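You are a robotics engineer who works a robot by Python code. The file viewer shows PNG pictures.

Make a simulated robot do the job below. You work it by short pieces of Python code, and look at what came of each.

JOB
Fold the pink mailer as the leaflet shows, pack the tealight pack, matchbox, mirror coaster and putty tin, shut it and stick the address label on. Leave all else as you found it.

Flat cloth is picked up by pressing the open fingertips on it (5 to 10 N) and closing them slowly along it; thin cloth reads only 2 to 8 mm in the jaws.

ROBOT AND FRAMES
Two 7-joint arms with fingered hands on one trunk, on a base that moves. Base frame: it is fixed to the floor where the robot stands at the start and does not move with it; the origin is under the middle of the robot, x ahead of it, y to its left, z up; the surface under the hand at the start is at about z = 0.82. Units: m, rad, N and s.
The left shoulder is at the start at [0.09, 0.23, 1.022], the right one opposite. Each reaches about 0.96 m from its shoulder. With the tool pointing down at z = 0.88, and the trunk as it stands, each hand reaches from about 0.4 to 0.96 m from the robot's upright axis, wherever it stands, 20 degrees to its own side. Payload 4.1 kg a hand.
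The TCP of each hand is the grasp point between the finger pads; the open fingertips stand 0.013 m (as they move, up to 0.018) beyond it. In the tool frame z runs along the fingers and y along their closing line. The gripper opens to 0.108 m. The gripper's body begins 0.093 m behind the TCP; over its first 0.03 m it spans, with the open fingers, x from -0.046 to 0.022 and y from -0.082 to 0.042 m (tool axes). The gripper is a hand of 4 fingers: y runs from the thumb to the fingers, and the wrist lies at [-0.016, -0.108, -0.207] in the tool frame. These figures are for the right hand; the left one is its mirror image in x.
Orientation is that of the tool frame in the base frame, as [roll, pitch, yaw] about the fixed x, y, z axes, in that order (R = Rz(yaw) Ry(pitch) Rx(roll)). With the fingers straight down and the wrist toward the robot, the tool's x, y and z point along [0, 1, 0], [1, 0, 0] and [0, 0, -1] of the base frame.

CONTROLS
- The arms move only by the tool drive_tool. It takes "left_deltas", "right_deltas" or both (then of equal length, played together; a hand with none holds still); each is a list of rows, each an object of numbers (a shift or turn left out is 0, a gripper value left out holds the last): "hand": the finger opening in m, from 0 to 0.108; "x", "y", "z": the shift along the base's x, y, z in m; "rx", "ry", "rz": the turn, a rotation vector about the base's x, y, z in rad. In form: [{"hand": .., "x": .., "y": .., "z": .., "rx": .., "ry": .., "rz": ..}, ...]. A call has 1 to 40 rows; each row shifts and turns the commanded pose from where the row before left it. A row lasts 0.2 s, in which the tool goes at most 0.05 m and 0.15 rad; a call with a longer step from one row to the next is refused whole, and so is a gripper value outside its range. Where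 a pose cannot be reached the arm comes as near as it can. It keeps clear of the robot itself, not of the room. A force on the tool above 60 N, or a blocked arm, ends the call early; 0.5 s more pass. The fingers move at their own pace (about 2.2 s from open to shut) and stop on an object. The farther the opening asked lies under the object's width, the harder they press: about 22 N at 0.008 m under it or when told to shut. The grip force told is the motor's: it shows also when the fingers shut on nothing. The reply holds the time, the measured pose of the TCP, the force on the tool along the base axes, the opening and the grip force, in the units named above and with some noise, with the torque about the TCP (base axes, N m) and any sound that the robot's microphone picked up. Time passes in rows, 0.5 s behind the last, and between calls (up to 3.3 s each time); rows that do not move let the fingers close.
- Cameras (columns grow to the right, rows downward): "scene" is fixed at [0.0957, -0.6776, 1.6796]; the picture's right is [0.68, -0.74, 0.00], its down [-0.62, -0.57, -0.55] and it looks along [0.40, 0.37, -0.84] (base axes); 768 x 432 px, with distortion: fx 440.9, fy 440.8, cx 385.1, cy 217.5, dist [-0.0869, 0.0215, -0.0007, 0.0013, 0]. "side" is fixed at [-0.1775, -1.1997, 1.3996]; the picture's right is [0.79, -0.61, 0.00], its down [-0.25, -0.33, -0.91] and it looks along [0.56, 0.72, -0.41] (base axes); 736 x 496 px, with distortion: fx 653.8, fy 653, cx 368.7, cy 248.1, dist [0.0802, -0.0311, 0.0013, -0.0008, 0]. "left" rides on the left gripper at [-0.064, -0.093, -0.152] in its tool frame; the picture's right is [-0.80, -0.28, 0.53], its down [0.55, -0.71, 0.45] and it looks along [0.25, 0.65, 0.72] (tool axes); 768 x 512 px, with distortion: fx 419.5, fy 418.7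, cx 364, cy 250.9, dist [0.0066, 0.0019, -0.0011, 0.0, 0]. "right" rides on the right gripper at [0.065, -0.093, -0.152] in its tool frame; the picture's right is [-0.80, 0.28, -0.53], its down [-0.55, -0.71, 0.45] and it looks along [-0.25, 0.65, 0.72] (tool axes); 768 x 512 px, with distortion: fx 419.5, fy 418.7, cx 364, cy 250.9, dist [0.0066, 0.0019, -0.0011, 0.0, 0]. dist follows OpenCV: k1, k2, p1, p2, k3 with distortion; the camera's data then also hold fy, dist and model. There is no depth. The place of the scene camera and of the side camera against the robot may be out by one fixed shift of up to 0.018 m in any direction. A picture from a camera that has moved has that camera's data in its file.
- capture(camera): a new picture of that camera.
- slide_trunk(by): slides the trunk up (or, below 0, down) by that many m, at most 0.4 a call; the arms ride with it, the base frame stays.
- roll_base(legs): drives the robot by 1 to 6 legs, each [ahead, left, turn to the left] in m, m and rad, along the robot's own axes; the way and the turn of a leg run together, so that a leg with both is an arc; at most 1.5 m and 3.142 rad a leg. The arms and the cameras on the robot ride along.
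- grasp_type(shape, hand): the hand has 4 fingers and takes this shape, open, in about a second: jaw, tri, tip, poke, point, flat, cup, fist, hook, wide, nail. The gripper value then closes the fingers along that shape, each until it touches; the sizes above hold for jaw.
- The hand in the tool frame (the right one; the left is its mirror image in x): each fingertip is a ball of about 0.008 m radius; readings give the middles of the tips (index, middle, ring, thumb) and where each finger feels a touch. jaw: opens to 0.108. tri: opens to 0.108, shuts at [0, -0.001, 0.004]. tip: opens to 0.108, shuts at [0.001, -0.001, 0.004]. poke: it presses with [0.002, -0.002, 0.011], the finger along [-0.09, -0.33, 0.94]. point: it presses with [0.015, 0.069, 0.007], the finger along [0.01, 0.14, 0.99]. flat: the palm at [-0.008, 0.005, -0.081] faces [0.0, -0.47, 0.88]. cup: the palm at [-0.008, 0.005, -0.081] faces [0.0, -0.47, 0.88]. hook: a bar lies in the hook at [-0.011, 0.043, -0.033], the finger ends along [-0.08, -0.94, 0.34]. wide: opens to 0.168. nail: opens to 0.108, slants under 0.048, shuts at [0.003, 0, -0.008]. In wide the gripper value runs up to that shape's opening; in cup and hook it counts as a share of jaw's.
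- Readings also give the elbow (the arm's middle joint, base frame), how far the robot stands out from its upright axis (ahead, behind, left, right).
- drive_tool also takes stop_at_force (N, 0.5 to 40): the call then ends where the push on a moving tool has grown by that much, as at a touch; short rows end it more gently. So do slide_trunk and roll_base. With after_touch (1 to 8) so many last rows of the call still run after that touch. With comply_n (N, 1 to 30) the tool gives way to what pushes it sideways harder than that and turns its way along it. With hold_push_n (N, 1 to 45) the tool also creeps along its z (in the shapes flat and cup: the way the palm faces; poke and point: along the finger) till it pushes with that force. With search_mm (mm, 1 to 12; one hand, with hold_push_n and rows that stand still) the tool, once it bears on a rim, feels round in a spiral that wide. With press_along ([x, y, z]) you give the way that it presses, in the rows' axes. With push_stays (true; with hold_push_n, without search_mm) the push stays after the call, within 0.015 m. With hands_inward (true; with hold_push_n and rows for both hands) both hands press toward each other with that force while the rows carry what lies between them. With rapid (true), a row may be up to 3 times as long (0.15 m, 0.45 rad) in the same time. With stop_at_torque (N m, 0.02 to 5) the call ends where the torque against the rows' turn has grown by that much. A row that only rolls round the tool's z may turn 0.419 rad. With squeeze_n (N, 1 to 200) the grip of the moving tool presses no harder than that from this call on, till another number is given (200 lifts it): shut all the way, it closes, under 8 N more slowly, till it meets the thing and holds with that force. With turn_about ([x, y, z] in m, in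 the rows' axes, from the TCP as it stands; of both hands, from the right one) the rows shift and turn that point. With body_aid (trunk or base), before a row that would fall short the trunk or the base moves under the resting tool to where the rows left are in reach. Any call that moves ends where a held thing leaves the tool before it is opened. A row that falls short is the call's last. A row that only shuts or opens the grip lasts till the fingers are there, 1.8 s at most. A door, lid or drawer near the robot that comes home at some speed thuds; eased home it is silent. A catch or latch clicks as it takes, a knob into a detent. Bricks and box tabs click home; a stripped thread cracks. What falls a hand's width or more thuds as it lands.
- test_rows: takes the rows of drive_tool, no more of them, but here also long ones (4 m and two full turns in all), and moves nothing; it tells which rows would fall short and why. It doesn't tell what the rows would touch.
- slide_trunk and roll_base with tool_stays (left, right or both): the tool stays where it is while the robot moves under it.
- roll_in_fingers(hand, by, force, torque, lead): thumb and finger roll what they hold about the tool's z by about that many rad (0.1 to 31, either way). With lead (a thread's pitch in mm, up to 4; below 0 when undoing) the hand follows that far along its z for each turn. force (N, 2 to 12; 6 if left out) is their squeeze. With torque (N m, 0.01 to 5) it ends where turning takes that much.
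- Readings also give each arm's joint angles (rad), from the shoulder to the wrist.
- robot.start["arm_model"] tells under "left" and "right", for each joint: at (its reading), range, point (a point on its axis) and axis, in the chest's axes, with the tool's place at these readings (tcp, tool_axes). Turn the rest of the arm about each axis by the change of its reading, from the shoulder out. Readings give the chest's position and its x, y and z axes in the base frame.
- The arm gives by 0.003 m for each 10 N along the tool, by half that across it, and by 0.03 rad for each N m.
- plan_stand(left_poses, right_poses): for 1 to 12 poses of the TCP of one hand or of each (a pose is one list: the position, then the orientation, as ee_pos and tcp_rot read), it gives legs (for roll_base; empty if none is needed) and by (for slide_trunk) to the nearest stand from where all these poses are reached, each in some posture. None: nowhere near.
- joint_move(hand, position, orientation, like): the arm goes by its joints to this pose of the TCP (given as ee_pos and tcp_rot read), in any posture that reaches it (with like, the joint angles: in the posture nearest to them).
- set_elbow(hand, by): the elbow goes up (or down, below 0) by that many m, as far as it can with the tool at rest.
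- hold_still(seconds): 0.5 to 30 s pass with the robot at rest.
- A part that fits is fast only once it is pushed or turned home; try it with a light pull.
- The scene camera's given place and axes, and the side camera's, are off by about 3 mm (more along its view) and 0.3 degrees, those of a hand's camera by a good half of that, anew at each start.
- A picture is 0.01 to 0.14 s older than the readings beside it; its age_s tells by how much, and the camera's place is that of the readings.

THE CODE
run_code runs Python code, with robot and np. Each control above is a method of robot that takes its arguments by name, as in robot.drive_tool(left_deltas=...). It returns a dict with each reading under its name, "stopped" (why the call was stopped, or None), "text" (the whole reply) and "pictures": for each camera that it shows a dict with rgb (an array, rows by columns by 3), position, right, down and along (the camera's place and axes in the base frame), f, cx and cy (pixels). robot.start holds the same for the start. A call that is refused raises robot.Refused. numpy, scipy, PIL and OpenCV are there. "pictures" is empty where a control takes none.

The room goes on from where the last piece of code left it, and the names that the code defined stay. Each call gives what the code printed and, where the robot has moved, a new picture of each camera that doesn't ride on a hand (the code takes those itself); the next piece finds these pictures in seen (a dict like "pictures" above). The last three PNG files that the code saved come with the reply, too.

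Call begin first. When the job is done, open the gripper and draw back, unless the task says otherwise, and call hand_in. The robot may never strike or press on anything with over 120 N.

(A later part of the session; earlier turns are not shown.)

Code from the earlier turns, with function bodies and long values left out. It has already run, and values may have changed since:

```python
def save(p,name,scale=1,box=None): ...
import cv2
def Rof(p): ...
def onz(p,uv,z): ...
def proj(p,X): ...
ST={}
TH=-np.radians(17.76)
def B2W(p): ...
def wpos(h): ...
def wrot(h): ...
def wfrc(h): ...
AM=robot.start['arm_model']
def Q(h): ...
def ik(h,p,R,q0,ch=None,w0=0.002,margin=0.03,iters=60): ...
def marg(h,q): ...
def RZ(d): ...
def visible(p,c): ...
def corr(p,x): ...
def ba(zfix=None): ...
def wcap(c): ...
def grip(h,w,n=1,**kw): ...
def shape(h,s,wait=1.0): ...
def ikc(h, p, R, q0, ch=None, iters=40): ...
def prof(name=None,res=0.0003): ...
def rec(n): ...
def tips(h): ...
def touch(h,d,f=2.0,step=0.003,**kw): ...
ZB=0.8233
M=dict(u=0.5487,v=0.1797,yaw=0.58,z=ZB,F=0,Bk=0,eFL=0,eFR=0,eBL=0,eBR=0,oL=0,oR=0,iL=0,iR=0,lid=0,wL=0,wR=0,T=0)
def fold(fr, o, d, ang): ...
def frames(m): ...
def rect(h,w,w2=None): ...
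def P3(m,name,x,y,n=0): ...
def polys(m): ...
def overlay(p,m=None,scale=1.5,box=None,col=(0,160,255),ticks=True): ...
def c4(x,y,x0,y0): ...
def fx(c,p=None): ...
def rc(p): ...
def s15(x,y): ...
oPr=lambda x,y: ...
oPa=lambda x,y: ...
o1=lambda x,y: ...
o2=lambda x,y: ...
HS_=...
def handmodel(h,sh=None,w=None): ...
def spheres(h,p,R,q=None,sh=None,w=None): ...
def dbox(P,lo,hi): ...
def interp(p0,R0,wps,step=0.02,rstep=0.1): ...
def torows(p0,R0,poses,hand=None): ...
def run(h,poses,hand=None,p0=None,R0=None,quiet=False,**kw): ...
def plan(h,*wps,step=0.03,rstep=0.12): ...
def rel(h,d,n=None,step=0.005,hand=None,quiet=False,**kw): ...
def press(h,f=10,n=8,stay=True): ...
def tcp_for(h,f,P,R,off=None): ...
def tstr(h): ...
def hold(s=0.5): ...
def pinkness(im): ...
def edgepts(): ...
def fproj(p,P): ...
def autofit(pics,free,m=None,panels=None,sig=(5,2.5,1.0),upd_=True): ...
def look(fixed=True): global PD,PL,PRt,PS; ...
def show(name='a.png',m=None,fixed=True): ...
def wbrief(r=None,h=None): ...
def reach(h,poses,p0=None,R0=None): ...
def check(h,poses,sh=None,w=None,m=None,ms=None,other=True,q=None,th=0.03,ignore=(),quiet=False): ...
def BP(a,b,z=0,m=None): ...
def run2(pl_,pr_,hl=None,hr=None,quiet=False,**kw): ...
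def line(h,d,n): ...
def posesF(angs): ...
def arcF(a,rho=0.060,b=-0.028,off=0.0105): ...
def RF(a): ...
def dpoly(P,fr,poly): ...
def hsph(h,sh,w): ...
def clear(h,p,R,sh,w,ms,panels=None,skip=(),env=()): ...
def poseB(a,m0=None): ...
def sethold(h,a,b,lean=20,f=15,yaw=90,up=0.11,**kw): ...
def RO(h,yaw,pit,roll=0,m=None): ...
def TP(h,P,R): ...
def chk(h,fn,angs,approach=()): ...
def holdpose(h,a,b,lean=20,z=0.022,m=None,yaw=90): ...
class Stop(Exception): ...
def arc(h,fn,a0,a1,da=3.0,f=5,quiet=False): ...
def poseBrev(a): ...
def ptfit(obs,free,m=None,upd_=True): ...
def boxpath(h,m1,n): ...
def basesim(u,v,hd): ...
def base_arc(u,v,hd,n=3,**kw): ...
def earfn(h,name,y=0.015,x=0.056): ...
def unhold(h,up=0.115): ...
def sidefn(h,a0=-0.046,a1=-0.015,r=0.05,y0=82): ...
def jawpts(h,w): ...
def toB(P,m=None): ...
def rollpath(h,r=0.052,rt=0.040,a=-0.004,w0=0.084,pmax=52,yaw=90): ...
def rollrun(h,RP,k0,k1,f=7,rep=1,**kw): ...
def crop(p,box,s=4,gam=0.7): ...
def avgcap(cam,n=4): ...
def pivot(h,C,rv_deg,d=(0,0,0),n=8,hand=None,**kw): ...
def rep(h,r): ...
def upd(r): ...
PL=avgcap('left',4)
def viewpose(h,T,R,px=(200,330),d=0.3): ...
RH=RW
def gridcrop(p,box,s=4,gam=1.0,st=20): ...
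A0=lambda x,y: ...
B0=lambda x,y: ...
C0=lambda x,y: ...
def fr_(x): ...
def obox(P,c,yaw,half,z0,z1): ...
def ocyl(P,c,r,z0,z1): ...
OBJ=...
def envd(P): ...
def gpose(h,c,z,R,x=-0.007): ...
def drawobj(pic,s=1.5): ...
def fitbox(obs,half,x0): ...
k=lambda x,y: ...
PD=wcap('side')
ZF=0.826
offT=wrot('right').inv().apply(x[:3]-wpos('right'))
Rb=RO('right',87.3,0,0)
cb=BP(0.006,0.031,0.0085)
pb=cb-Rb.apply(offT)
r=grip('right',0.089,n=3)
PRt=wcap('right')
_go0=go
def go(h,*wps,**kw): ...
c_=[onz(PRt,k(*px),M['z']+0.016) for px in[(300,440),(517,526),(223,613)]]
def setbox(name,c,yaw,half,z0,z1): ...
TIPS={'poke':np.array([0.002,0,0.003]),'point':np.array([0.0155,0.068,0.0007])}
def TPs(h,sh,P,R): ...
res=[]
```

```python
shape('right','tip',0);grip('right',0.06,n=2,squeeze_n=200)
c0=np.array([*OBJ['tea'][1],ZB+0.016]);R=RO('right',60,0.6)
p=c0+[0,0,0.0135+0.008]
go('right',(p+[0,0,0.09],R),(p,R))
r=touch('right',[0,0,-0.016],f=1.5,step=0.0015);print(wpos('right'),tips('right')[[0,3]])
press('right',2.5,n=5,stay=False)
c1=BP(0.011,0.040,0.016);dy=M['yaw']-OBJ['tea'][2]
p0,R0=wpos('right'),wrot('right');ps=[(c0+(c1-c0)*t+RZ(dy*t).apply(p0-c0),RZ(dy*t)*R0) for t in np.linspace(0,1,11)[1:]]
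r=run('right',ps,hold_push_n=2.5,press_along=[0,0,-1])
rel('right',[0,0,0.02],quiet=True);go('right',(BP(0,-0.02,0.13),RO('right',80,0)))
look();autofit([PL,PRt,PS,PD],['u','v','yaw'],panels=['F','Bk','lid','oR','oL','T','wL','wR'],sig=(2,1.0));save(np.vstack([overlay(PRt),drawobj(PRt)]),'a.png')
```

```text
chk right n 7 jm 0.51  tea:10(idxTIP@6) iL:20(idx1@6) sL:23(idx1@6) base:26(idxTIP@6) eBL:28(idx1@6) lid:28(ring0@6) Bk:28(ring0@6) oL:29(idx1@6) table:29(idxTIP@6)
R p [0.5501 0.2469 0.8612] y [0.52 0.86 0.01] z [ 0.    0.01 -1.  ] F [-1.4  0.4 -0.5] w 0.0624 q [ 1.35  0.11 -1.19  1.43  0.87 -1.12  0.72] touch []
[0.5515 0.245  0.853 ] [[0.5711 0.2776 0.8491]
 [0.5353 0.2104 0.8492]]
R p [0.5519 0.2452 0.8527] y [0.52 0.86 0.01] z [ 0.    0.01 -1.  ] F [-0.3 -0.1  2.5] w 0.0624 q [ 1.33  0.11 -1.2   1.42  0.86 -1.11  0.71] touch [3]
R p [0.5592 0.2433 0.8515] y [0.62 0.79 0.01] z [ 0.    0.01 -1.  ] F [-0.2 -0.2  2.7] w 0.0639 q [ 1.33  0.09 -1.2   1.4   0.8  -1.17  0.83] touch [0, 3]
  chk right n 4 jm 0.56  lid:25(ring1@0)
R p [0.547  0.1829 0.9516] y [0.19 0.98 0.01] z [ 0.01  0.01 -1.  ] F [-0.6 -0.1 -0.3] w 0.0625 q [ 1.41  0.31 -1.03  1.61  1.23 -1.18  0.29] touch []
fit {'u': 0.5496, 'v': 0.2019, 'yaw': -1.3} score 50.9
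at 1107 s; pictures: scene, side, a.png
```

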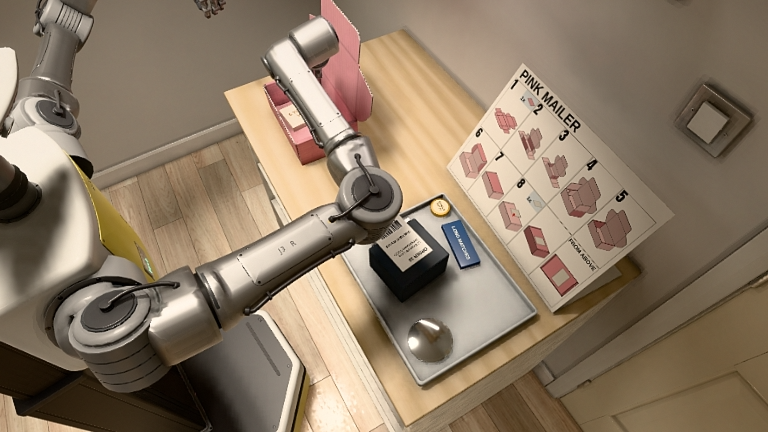

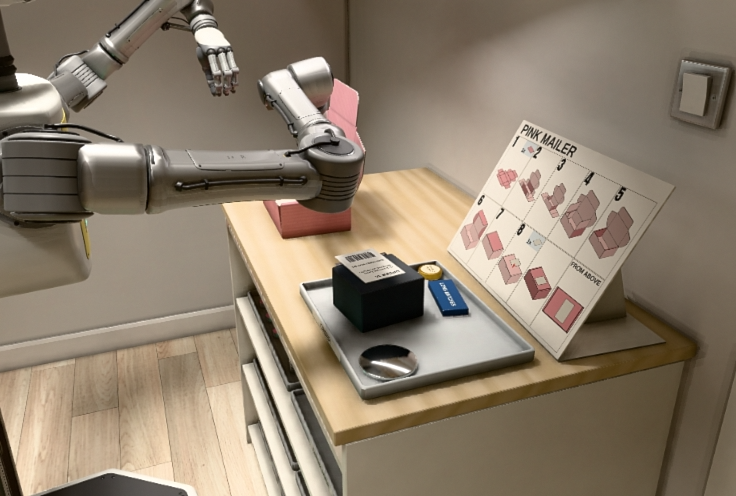

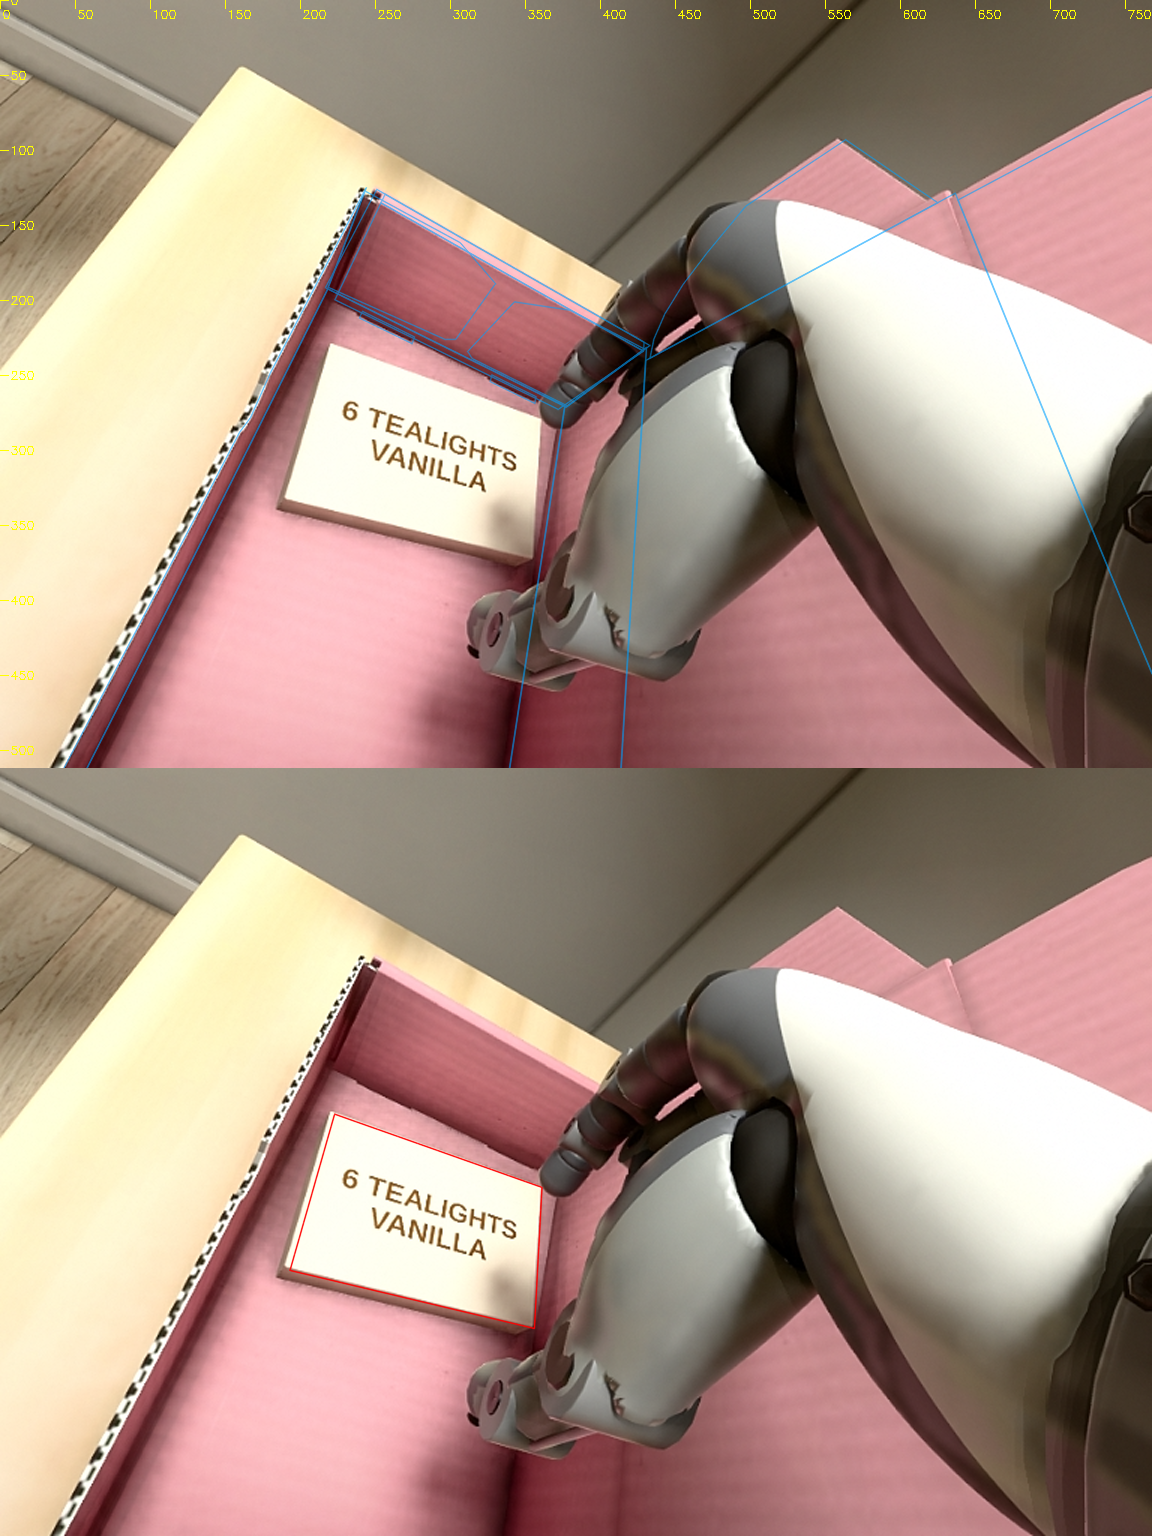

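```python
c_=[onz(PRt,k(*px),M['z']+0.016) for px in[(331,344),(541,419),(532,558),(284,498)]];print(toB(np.array(c_)).round(4))
c0=np.mean(c_,0);yw=np.degrees(np.arctan2(*(c_[1]+c_[2]-c_[0]-c_[3])[1::-1]));setbox('tea',c0,yw,(0.060,0.04),ZB,ZB+0.016);print(c0,yw)
grip('right',0.094,n=2)
p,R=gpose('right',c0[:2],ZB+0.0115,RH('right',90+yw,0.5),x=-0.003)
go('right',(p+[0,0,0.09],R),(p+[0,0,0.018],R),hand=0.094,free=0.001)
r=run('right',plan('right',(p,R),step=0.003),stop_at_force=2);assert not r['stopped']
r=grip('right',0.0,n=3,squeeze_n=6);hold(0.5);print(ST['right_grip_width'],ST['right_finger_force'],ST['right_touch'],wfrc('right'))
c1=BP(0.0105,0.040,0.016);dy=M['yaw']-yw
p0,R0=wpos('right'),wrot('right');ps=[(c0+(c1-c0)*t+RZ(dy*t).apply(p0-c0),RZ(dy*t)*R0) for t in np.linspace(0,1,9)[1:]]
r=run('right',ps);grip('right',0.092,n=3);hold(0.5)
rel('right',[0,0,0.03],step=0.008,quiet=True);go('right',(wpos('right')+[0,0,0.07],None),(BP(0,-0.02,0.13),RO('right',80,0)),free=0.001)
look();autofit([PL,PRt,PS,PD],['u','v','yaw'],panels=['F','Bk','lid','oR','oL','T','wL','wR'],sig=(2,1.0));setbox('tea',c1,M['yaw'],(0.060,0.04),ZB,ZB+0.016);save(drawobj(PRt),'a.png')
```

```text
[[-0.0643  0.0751  0.016 ]
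 [ 0.0542  0.0887  0.016 ]
 [ 0.0626  0.0101  0.016 ]
 [-0.0559 -0.0037  0.016 ]]
[0.5497 0.2444 0.8393] 5.343591829516439
  chk right n 6 jm 0.50  iL:4(idxTIP@5) sL:7(idxTIP@3) eFL:12(idxTIP@4) tea:12(idxTIP@5) oL:13(idxTIP@3) lid:16(wrist@5) eBL:17(idxTIP@5) T:18(wrist@5) base:23(idxTIP@5) table:26(idxTIP@5) wR:30(wrist@5)
R p [0.5468 0.2448 0.8585] y [-0.09  1.    0.  ] z [-0.  0. -1.] F [-0.2 -0.3  0.1] w 0.0954 q [ 1.36  0.09 -1.08  1.24  1.38 -1.06 -0.21] touch []
R p [0.5477 0.2444 0.8391] y [-0.09  1.    0.01] z [ 0.    0.01 -1.  ] F [-0.3 -1.8 -0.5] w 0.0954 q [ 1.34  0.08 -1.09  1.23  1.36 -1.04 -0.23] touch []
0.0744 6.1 [[-0.0001, 0.0384, 0.0048], None, None, [-0.0049, -0.0394, 0.0028]] [-0.4687  0.4799 -0.5   ]
R p [0.5588 0.2408 0.8377] y [0.02 1.   0.01] z [-0.    0.01 -1.  ] F [-0.1  1.2  0. ] w 0.0743 q [ 1.33  0.09 -1.1   1.23  1.29 -1.02 -0.1 ] touch [0, 3]
  chk right n 6 jm 0.52  iL:9(idxTIP@0) sL:13(idxTIP@1) lid:16(wrist@0) T:16(wrist@0) eBL:17(idxTIP@0) oL:18(idxTIP@0) eFL:23(idxTIP@0)
R p [0.5462 0.1817 0.9533] y [0.2  0.98 0.  ] z [ 0. -0. -1.] F [ 0.2  0.1 -0.9] w 0.0904 q [ 1.41  0.3  -1.02  1.61  1.23 -1.2   0.3 ] touch []
fit {'u': 0.5494, 'v': 0.2018, 'yaw': -1.3} score 56.2
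at 1122 s; pictures: scene, side, a.png
```

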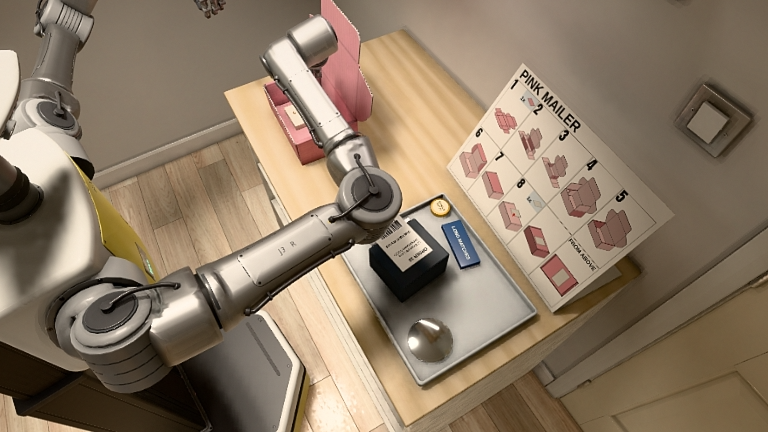

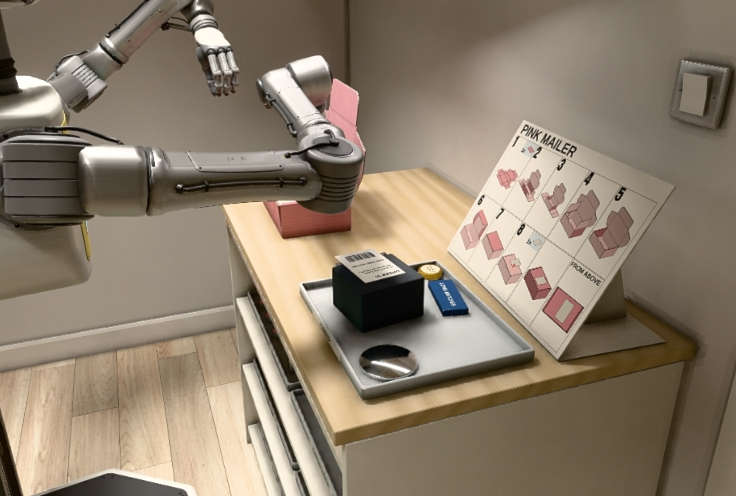

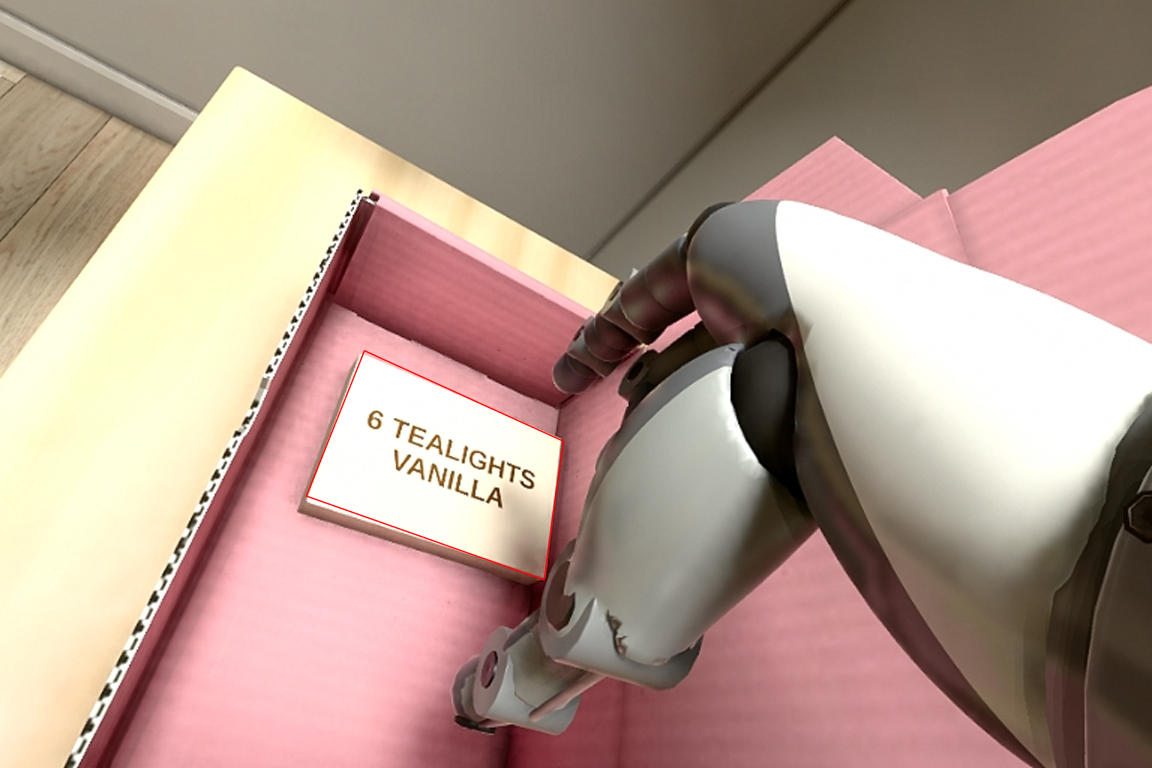

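```python
def basenow():
    x,y,h0=ST['robot x, y, heading'];return np.array([*B2W([x,y,0])[:2],np.degrees(h0-TH)])
def asif(p,R,b):
    b0=basenow();Rz=RZ(b0[2]-b[2]);return np.array([b0[0],b0[1],0])+Rz.apply(np.array(p)-[b[0],b[1],0]),Rz*R
def ikpath(h,ps,b=None,q=None):
    q=Q(h) if q is None else q;mm=9;me=0
    for p,R in ps:
        if b is not None:p,R=asif(p,R,b)
        q,e=ik(h,p,R,q,margin=0.0);mm=min(mm,marg(h,q));me=max(me,e)
    return q,round(mm,2),round(me,4)
for pit in(0,-8):
  pm,Rm=gpose('right',(0.675,-0.305),0.8365,RH('right',-11.5,pit),x=0)
  for b in[(-0.03,-0.10,8),(-0.04,0.05,0),(-0.04,0.1,-15),(-0.04,0.2,-20),(0,0.1,-10),(-0.08,0.15,-10)]:
    p1,R1=asif(pm,Rm,b);ps=interp(wpos('right'),wrot('right'),[(p1+[0,0,0.15],R1),(p1,R1)],step=0.05,rstep=0.15)
    print(pit,b,ikpath('right',ps))
print(robot.start['arm_model']['right'] if 0 else [j['range'] for j in AM['right']['joints']] if 'joints' in AM['right'] else AM['right'].keys())
```

```text
0 (-0.03, -0.1, 8) (array([ 0.8481,  1.0616, -0.9407,  1.9993,  0.6592, -1.4609,  1.4108]), 0.35, 0.0)
0 (-0.04, 0.05, 0) (array([ 0.8394,  1.0912, -0.8819,  1.8046,  0.7557, -1.2412,  1.11  ]), 0.51, 0.0)
0 (-0.04, 0.1, -15) (array([ 1.0628,  0.7744, -0.9936,  1.5106,  0.7964, -1.1743,  0.8993]), 0.63, 0.0)
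0 (-0.04, 0.2, -20) (array([ 1.1256,  0.7158, -0.9799,  1.2465,  0.929 , -1.0504,  0.6238]), 0.74, 0.0)
0 (0, 0.1, -10) (array([ 0.9174,  0.9773, -0.9255,  1.7634,  0.7709, -1.22  ,  1.0034]), 0.59, 0.0)
0 (-0.08, 0.15, -10) (array([ 1.0419,  0.8554, -0.9405,  1.3483,  0.8807, -1.0875,  0.7546]), 0.7, 0.0)
-8 (-0.03, -0.1, 8) (array([ 0.9113,  1.0585, -0.941 ,  1.9243,  0.8514, -1.4727,  1.3454]), 0.33, 0.0)
-8 (-0.04, 0.05, 0) (array([ 0.9247,  1.0729, -0.911 ,  1.7118,  0.939 , -1.2996,  1.0236]), 0.49, 0.0)
-8 (-0.04, 0.1, -15) (array([ 1.1445,  0.7388, -1.0213,  1.3882,  0.9694, -1.2429,  0.8062]), 0.56, 0.0)
-8 (-0.04, 0.2, -20) (array([ 1.2178,  0.6549, -1.0158,  1.0743,  1.0856, -1.1408,  0.5055]), 0.66, 0.0001)
-8 (0, 0.1, -10) (array([ 1.0023,  0.9544, -0.9557,  1.6668,  0.9479, -1.2869,  0.9235]), 0.51, 0.0)
-8 (-0.08, 0.15, -10) (array([ 1.1335,  0.8075, -0.9782,  1.1985,  1.0433, -1.1731,  0.6408]), 0.62, 0.0)
dict_keys(['at', 'range', 'point', 'axis', 'slides', 'tcp', 'tool_axes'])
at 1122 s; pictures: none, as the robot has not moved
```

```python
go('right',(np.array([0.53,0.02,1.02]),RH('right',50,0)),(np.array([0.62,-0.28,1.02]),RH('right',0,0)))
shape('right','tri',0);grip('right',0.1,n=2,squeeze_n=200);hold(0.6);print(ST['right_fingertips'],ST['right_grip_width'])
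grip('right',0.045,n=2);hold(0.6);print(ST['right_fingertips'],ST['right_grip_width'])
HS_['tri']={k_:[v[0],v[1],HS_['tip'][0.0][2],v[3]] for k_,v in HS_['jaw'].items()}
for k_,o in OBJ.items():
    if k_ in('match','tin','mirror','disp'): OBJ[k_]=(*o[:-2],ZF,o[-1])
OBJ['floor']=(*OBJ['floor'][:-1],ZF)
dl=np.array([np.cos(np.radians(78.5)),np.sin(np.radians(78.5))]);cm=np.array(OBJ['match'][1])
for pit in(0,-4):
    pm,Rm=gpose('right',cm-dl*0.016,0.8365,RH('right',-11.5,pit),x=0)
    check('right',plan('right',(pm+[0,0,0.12],Rm),(pm,Rm),step=0.01),w=0.045)
PRt=wcap('right');save(drawobj(PRt),'a.png')
```

```text
chk right n 17 jm 0.25  
R p [ 0.6234 -0.2785  1.0205] y [1. 0. 0.] z [ 0.  0. -1.] F [-0.4  0.9  0. ] w 0.0903 q [ 1.1   1.2  -0.75  2.22  1.06 -1.64  1.28] touch []
[[0.0094, 0.0577, 0.0031], [-0.0088, 0.0576, 0.0041], [-0.0274, -0.0079, -0.0605], [-0.0071, -0.0583, 0.0025]] 0.1014
[[0.0089, 0.0301, 0.0051], [-0.0097, 0.0303, 0.0047], [-0.0272, -0.0074, -0.0605], [-0.0032, -0.0307, 0.0026]] 0.0443
  chk right n 21 jm 0.32  match:1(midTIP@20) rimF:1(idx2@20) floor:3(idxTIP@20) disp:7(thumb1@20) table:8(idxTIP@20) label:30(thumb1@19) leaflet:51(idxTIP@20)
  chk right n 21 jm 0.33  rimF:-1(mid2@20) floor:0(idxTIP@20) match:1(midTIP@20) table:6(idxTIP@20) disp:11(thumb1@20) leaflet:50(mid2@20)
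at 1130 s; pictures: scene, side, a.png
```

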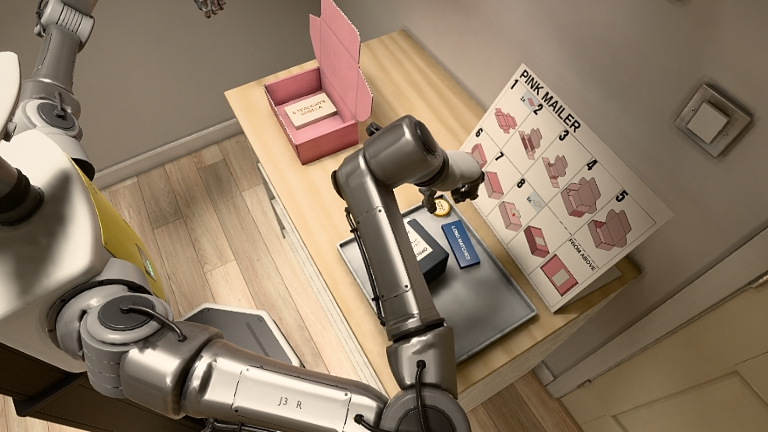

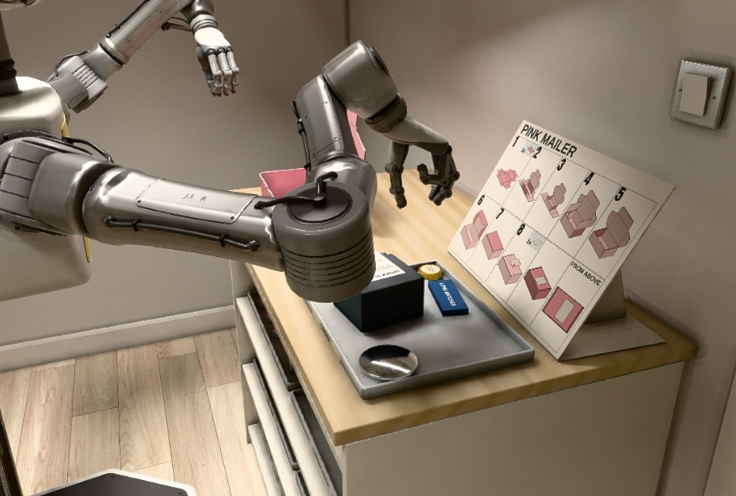

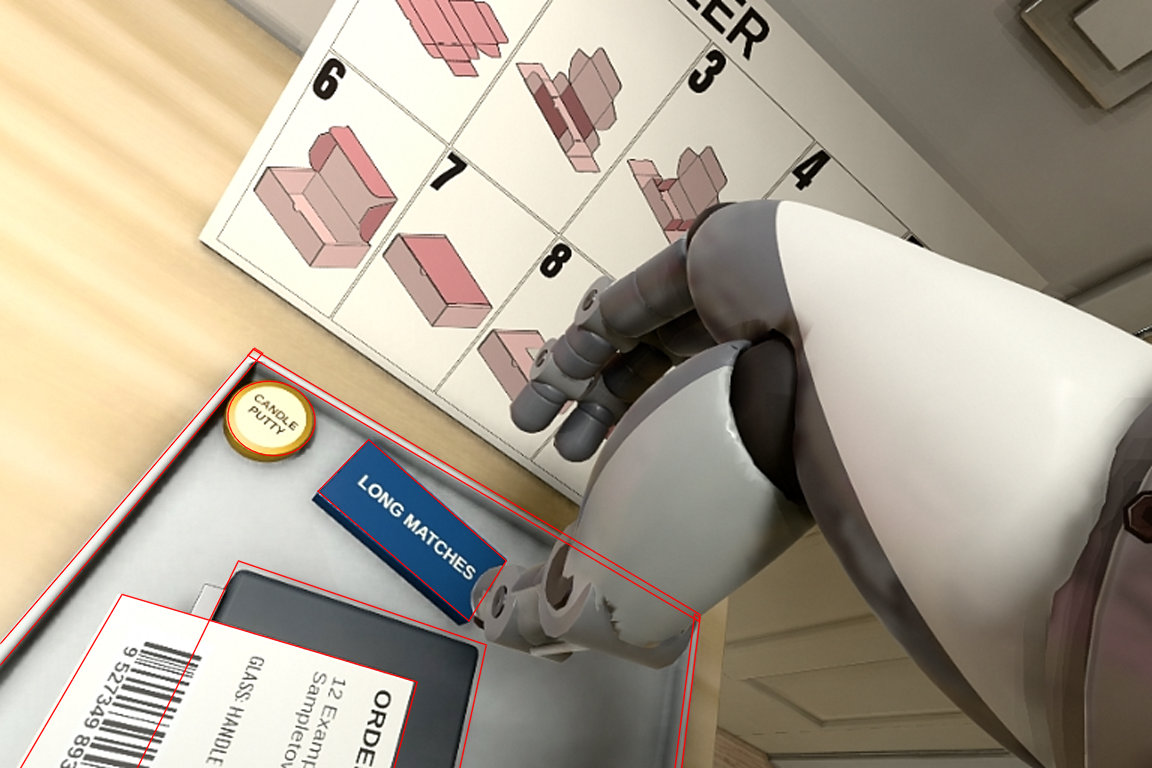

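```python
pm,Rm=gpose('right',cm-dl*0.028,0.8362,RH('right',-11.5,-1),x=0)
check('right',plan('right',(pm+[0,0,0.12],Rm),(pm,Rm),step=0.01),w=0.046)
go('right',(pm+[0,0,0.12],Rm),(pm+[0,0,0.06],Rm),hand=0.048,safe=0.005)
go('right',(pm+[0,0,0.018],Rm),safe=0.005,step=0.005,stop_at_force=2)
PRt=wcap('right');PD=wcap('side');save(np.hstack([drawobj(PRt),crop(PD,(380,200,500,328),6,1.0)]),'a.png');print(tips('right'))
```

```text
chk right n 21 jm 0.32  match:1(midTIP@20) floor:2(idxTIP@20) rimF:3(mid2@20) disp:3(thumb1@20) table:7(idxTIP@20) label:27(thumb1@19) leaflet:52(mid2@20)
  chk right n 5 jm 0.35  disp:14(thumb2@4)
R p [ 0.6717 -0.3207  0.9   ] y [ 0.98 -0.2  -0.02] z [-0.02  0.   -1.  ] F [-0.4  0.2 -0.7] w 0.0464 q [ 0.92  1.13 -0.87  2.05  0.8  -1.53  1.37] touch []
  chk right n 9 jm 0.48  disp:5(thumb1@8) rimF:8(idxTIP@8) match:10(idxTIP@8) floor:20(idxTIP@8) table:25(idxTIP@8) label:28(thumb1@8) leaflet:58(idxTIP@8)
Traceback (most recent call last):
  File "code135", line 4, in <module>
    go('right',(pm+[0,0,0.018],Rm),safe=0.005,step=0.005,stop_at_force=2)
    ~~^^^^^^^^^^^^^^^^^^^^^^^^^^^^^^^^^^^^^^^^^^^^^^^^^^^^^^^^^^^^^^^^^^^
  File "code129", line 3, in go
    r=_go0(h,*wps,**kw)
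  File "code31", line 33, in go
    if bad: raise Exception('refused '+str(bad))
            ^^^^^^^^^^^^^^^^^^^^^^^^^^^^^^^^^^^^
Exception: refused ['disp']
at 1132 s; pictures: scene, side
```

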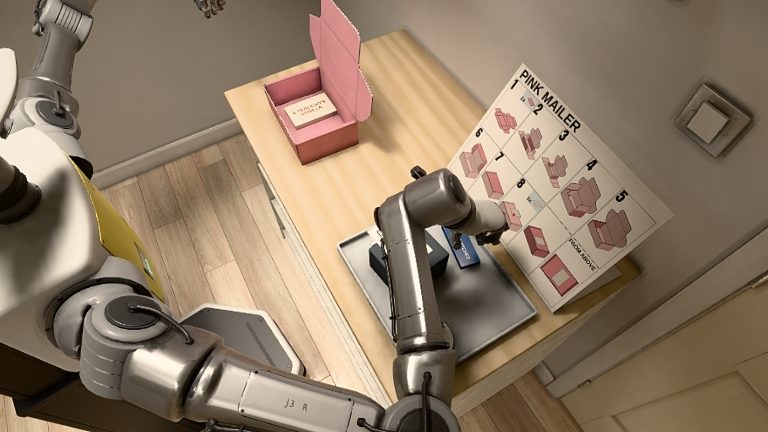

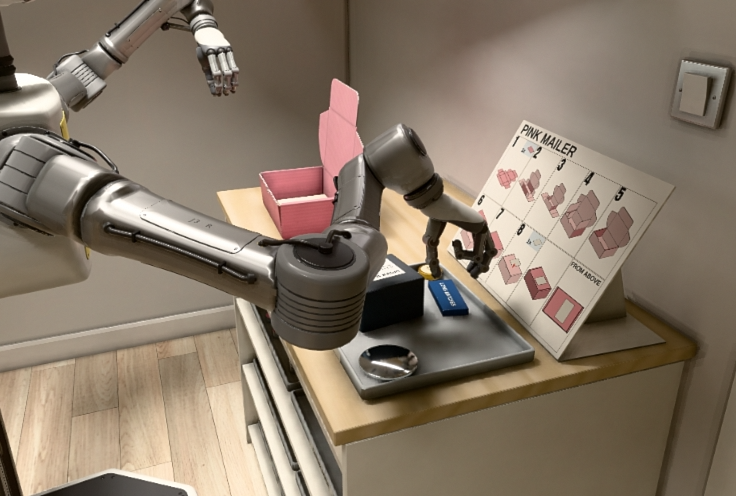

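```python
def drawhand(pic,h,box,s):
    im=crop(pic,box,s,0.8).copy();S,N=hsph(h,ST[h+'_shape'],ST[h+'_grip_width']);P=wpos(h)+wrot(h).apply(S[:,:3]);uv=proj(pic,P);d=(P-pic['position'])@Rof(pic)[2]
    for (x_,y_),r_,dd,n_ in zip(uv,S[:,3],d,N):
        if n_.startswith(('thumb','idx','mid')): cv2.circle(im,(int((x_-box[0]+.5)*s),int((y_-box[1]+.5)*s)),int(r_*pic['f']/dd*s),(0,255,0),1,cv2.LINE_AA)
    return im
PD=avgcap('side',3);PRt=wcap('right');save(np.hstack([drawhand(PD,'right',(390,190,510,318),6),crop(PD,(390,190,510,318),6,0.7)]),'a.png');save(drawobj(PRt),'b.png')
```

```text
at 1132 s; pictures: a.png, b.png
```

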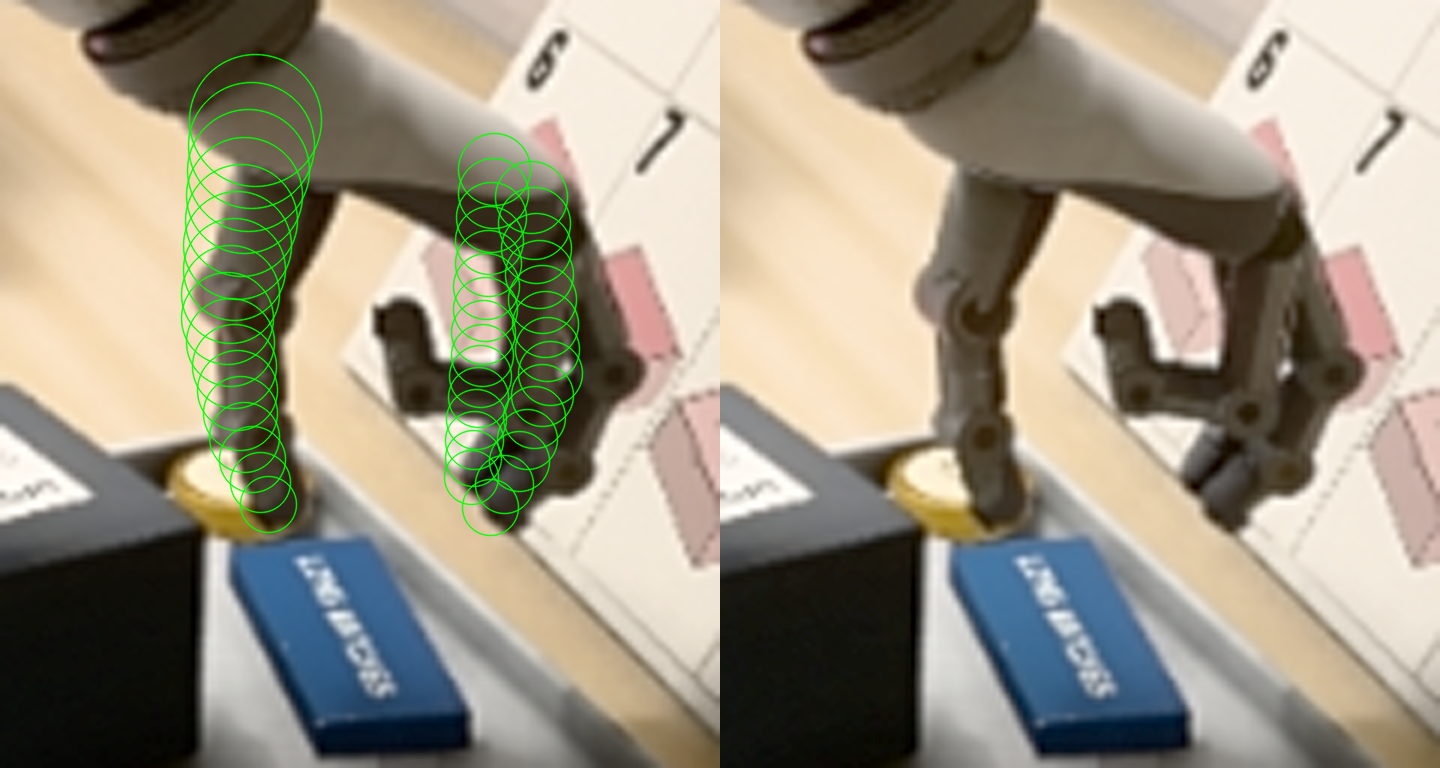

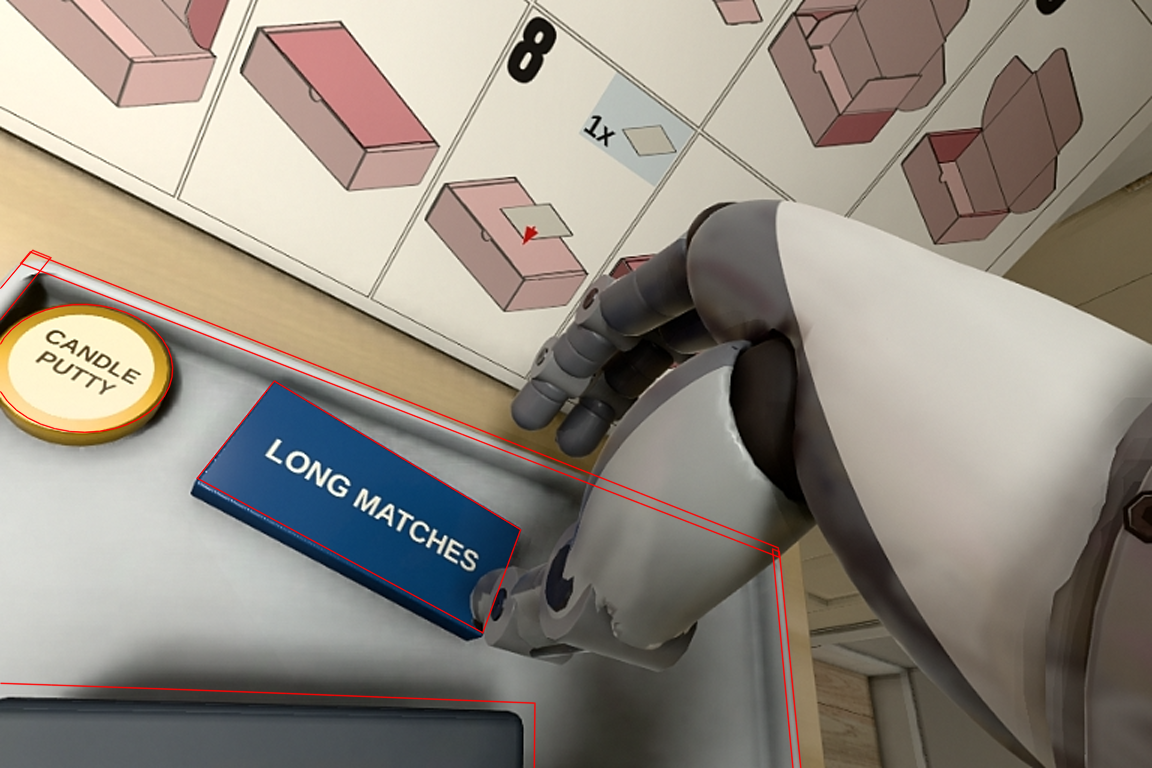

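```python
go('right',(wpos('right')+[0,0,0.055],None),safe=0.005)
shape('right','tip',0);grip('right',0.047,n=2);hold(0.6)
pm,Rm=gpose('right',cm-dl*0.043,0.8362,RH('right',-11.5,0),x=0)
go('right',(pm+[0,0,0.1],Rm),(pm+[0,0,0.035],Rm),safe=0.002)
PD=avgcap('side',3);save(np.hstack([drawhand(PD,'right',(390,205,510,333),6),crop(PD,(390,205,510,333),6,0.7)]),'a.png');print(ST['right_fingertips'])
check('right',plan('right',(pm,Rm),step=0.01))
```

```text
chk right n 2 jm 0.42  disp:26(thumbTIP@0)
R p [ 0.6712 -0.3222  0.9555] y [ 0.98 -0.2  -0.02] z [-0.02  0.   -1.  ] F [-0.8 -0.2  0.2] w 0.0464 q [ 1.    1.16 -0.82  2.06  0.9  -1.6   1.34] touch []
  chk right n 4 jm 0.44  disp:3(thumb1@3) rimF:26(idxTIP@3) match:27(idxTIP@3)
R p [ 0.6683 -0.3317  0.8755] y [ 0.98 -0.2  -0.01] z [-0.01  0.   -1.  ] F [ 0.2 -0.4  0.4] w 0.0462 q [ 0.86  1.14 -0.88  2.05  0.74 -1.48  1.38] touch []
[[0.0, 0.0308, 0.0044], [-0.0102, -0.0045, -0.0506], [-0.0272, -0.0074, -0.0605], [-0.0034, -0.0323, 0.0031]]
  chk right n 4 jm 0.48  disp:-3(thumb1@3) match:1(idxTIP@3) floor:2(idxTIP@3) rimF:5(idx2@3) table:8(idxTIP@3) label:26(thumb1@2) leaflet:55(idx2@3)
at 1138 s; pictures: scene, side, a.png
```

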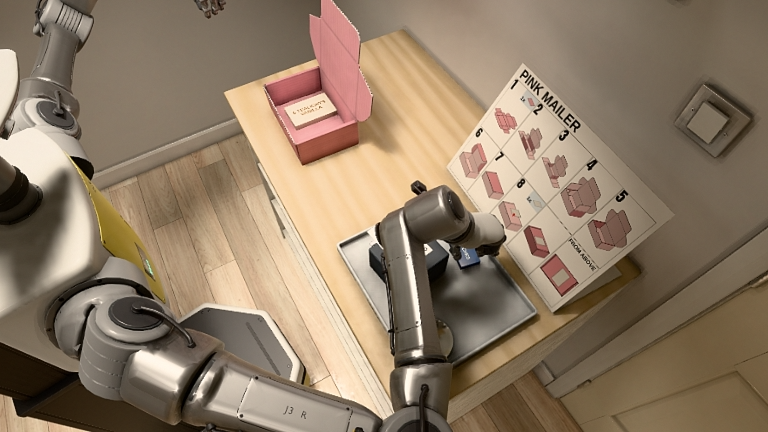

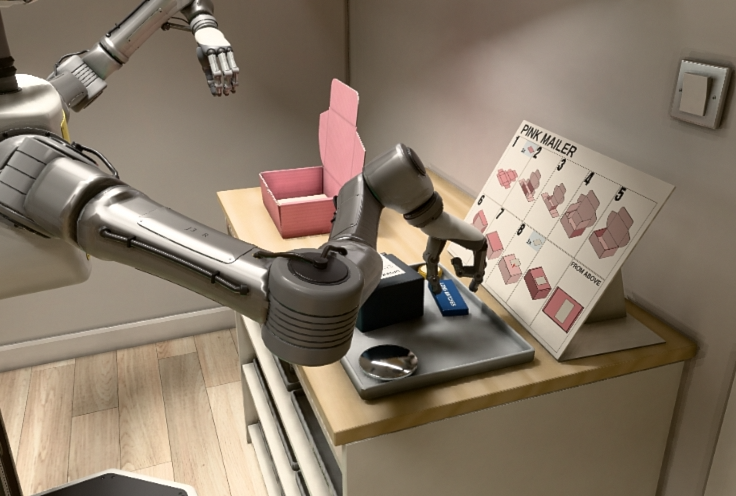

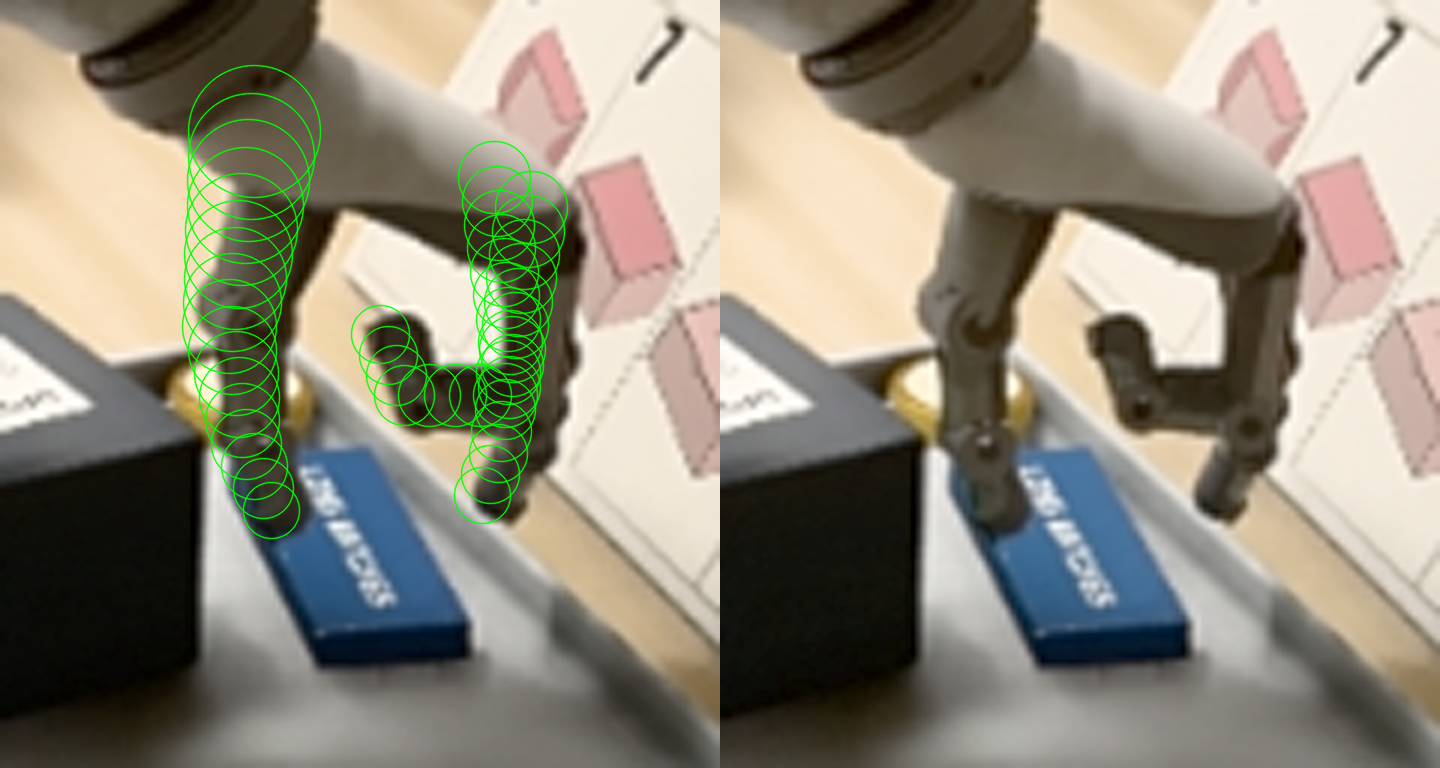

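```python
pm2=pm+[0.001,0,0]
r=run('right',plan('right',(pm2,Rm),step=0.003),stop_at_force=1.5);print(tips('right')[[0,3]])
PRt=wcap('right');save(drawobj(PRt),'a.png')
```

```text
R p [ 0.6706 -0.3331  0.8397] y [ 0.98 -0.2  -0.  ] z [-0. -0. -1.] F [-0.6  0.   0. ] w 0.0463 q [ 0.8   1.12 -0.91  2.02  0.67 -1.43  1.39] touch []
[[ 0.7007 -0.3393  0.8353]
 [ 0.6382 -0.33    0.8366]]
at 1140 s; pictures: scene, side, a.png
```

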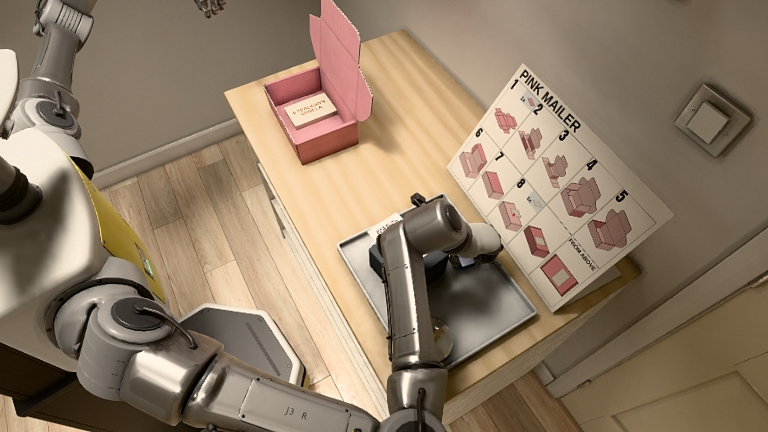

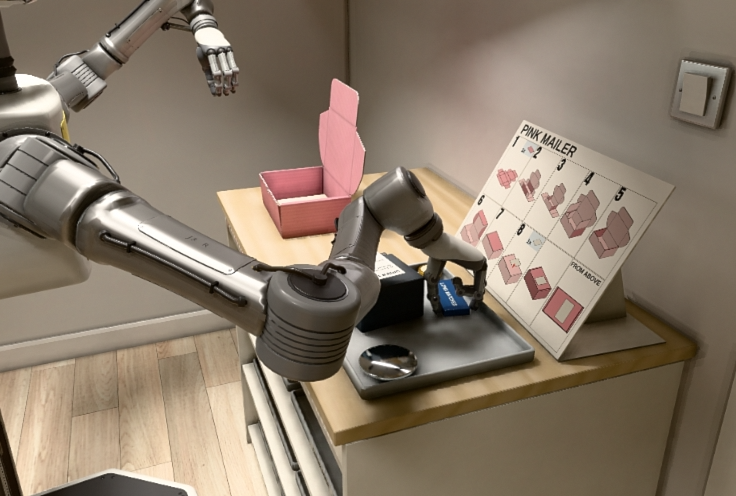

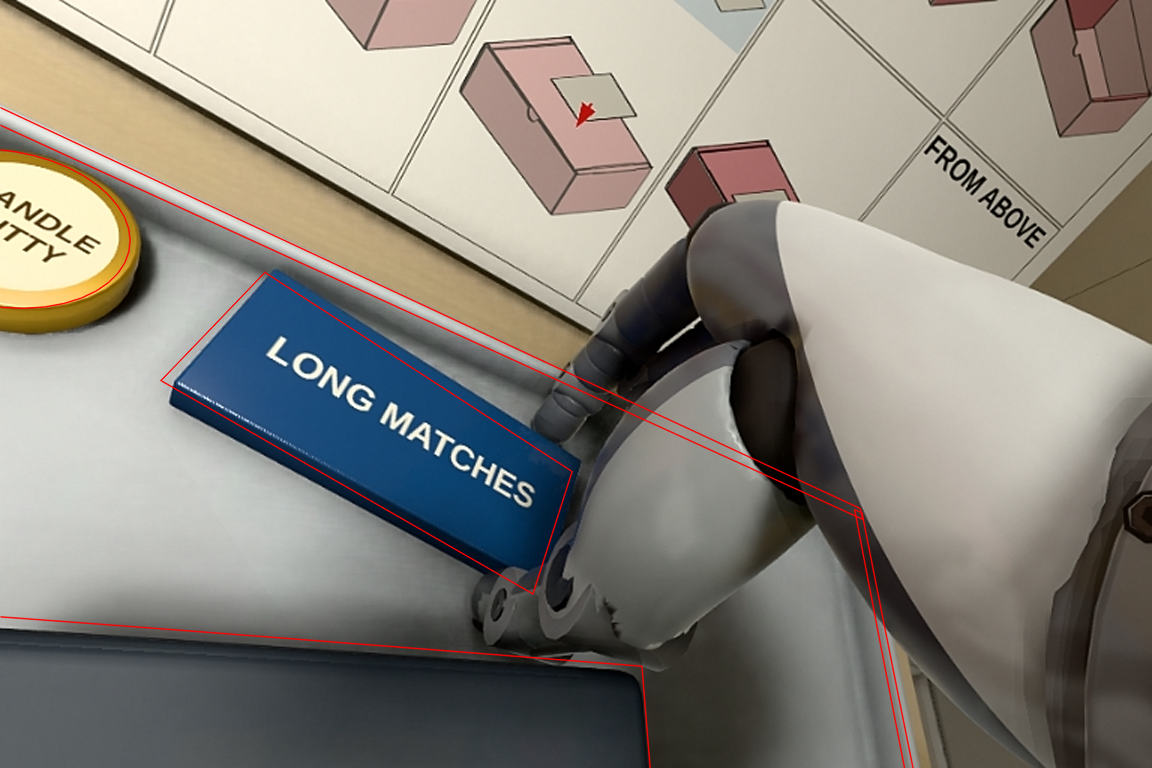

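```python
r=grip('right',0.0,n=3,squeeze_n=6);hold(0.5);print(ST['right_grip_width'],ST['right_finger_force'],ST['right_touch'],wfrc('right'))
p0=wpos('right')
r=run('right',plan('right',(p0+[0,-0.035,0.0005],None),(p0+[-0.028,-0.118,0.0005],None),step=0.005),stop_at_force=3);assert not r['stopped']
grip('right',0.052,n=3,squeeze_n=200);hold(0.5)
rel('right',[0,0,0.03],step=0.008,quiet=True);del OBJ['match']
go('right',(wpos('right')+[0.01,-0.02,0.05],None))
shape('right','tri',0);grip('right',0.054,n=2);hold(0.6)
PRt=wcap('right');save(drawobj(PRt),'a.png')
```

```text
0.0411 6.6 [[0.0003, 0.0222, 0.0036], None, None, [-0.0018, -0.0226, 0.0029]] [-0.0647 -0.1257  0.3   ]
R p [ 0.6427 -0.4525  0.8401] y [ 0.98 -0.2  -0.  ] z [-0. -0. -1.] F [ 0.7 -0.1 -0.7] w 0.04 q [ 0.62  1.4  -0.82  2.07  0.75 -1.18  1.31] touch [0, 3]
  chk right n 2 jm 0.45  
R p [ 0.6529 -0.4712  0.919 ] y [ 0.98 -0.2   0.01] z [ 0.01 -0.   -1.  ] F [0.3 0.1 0.8] w 0.0525 q [ 0.72  1.48 -0.74  2.06  0.94 -1.23  1.2 ] touch []
at 1156 s; pictures: scene, side, a.png
```

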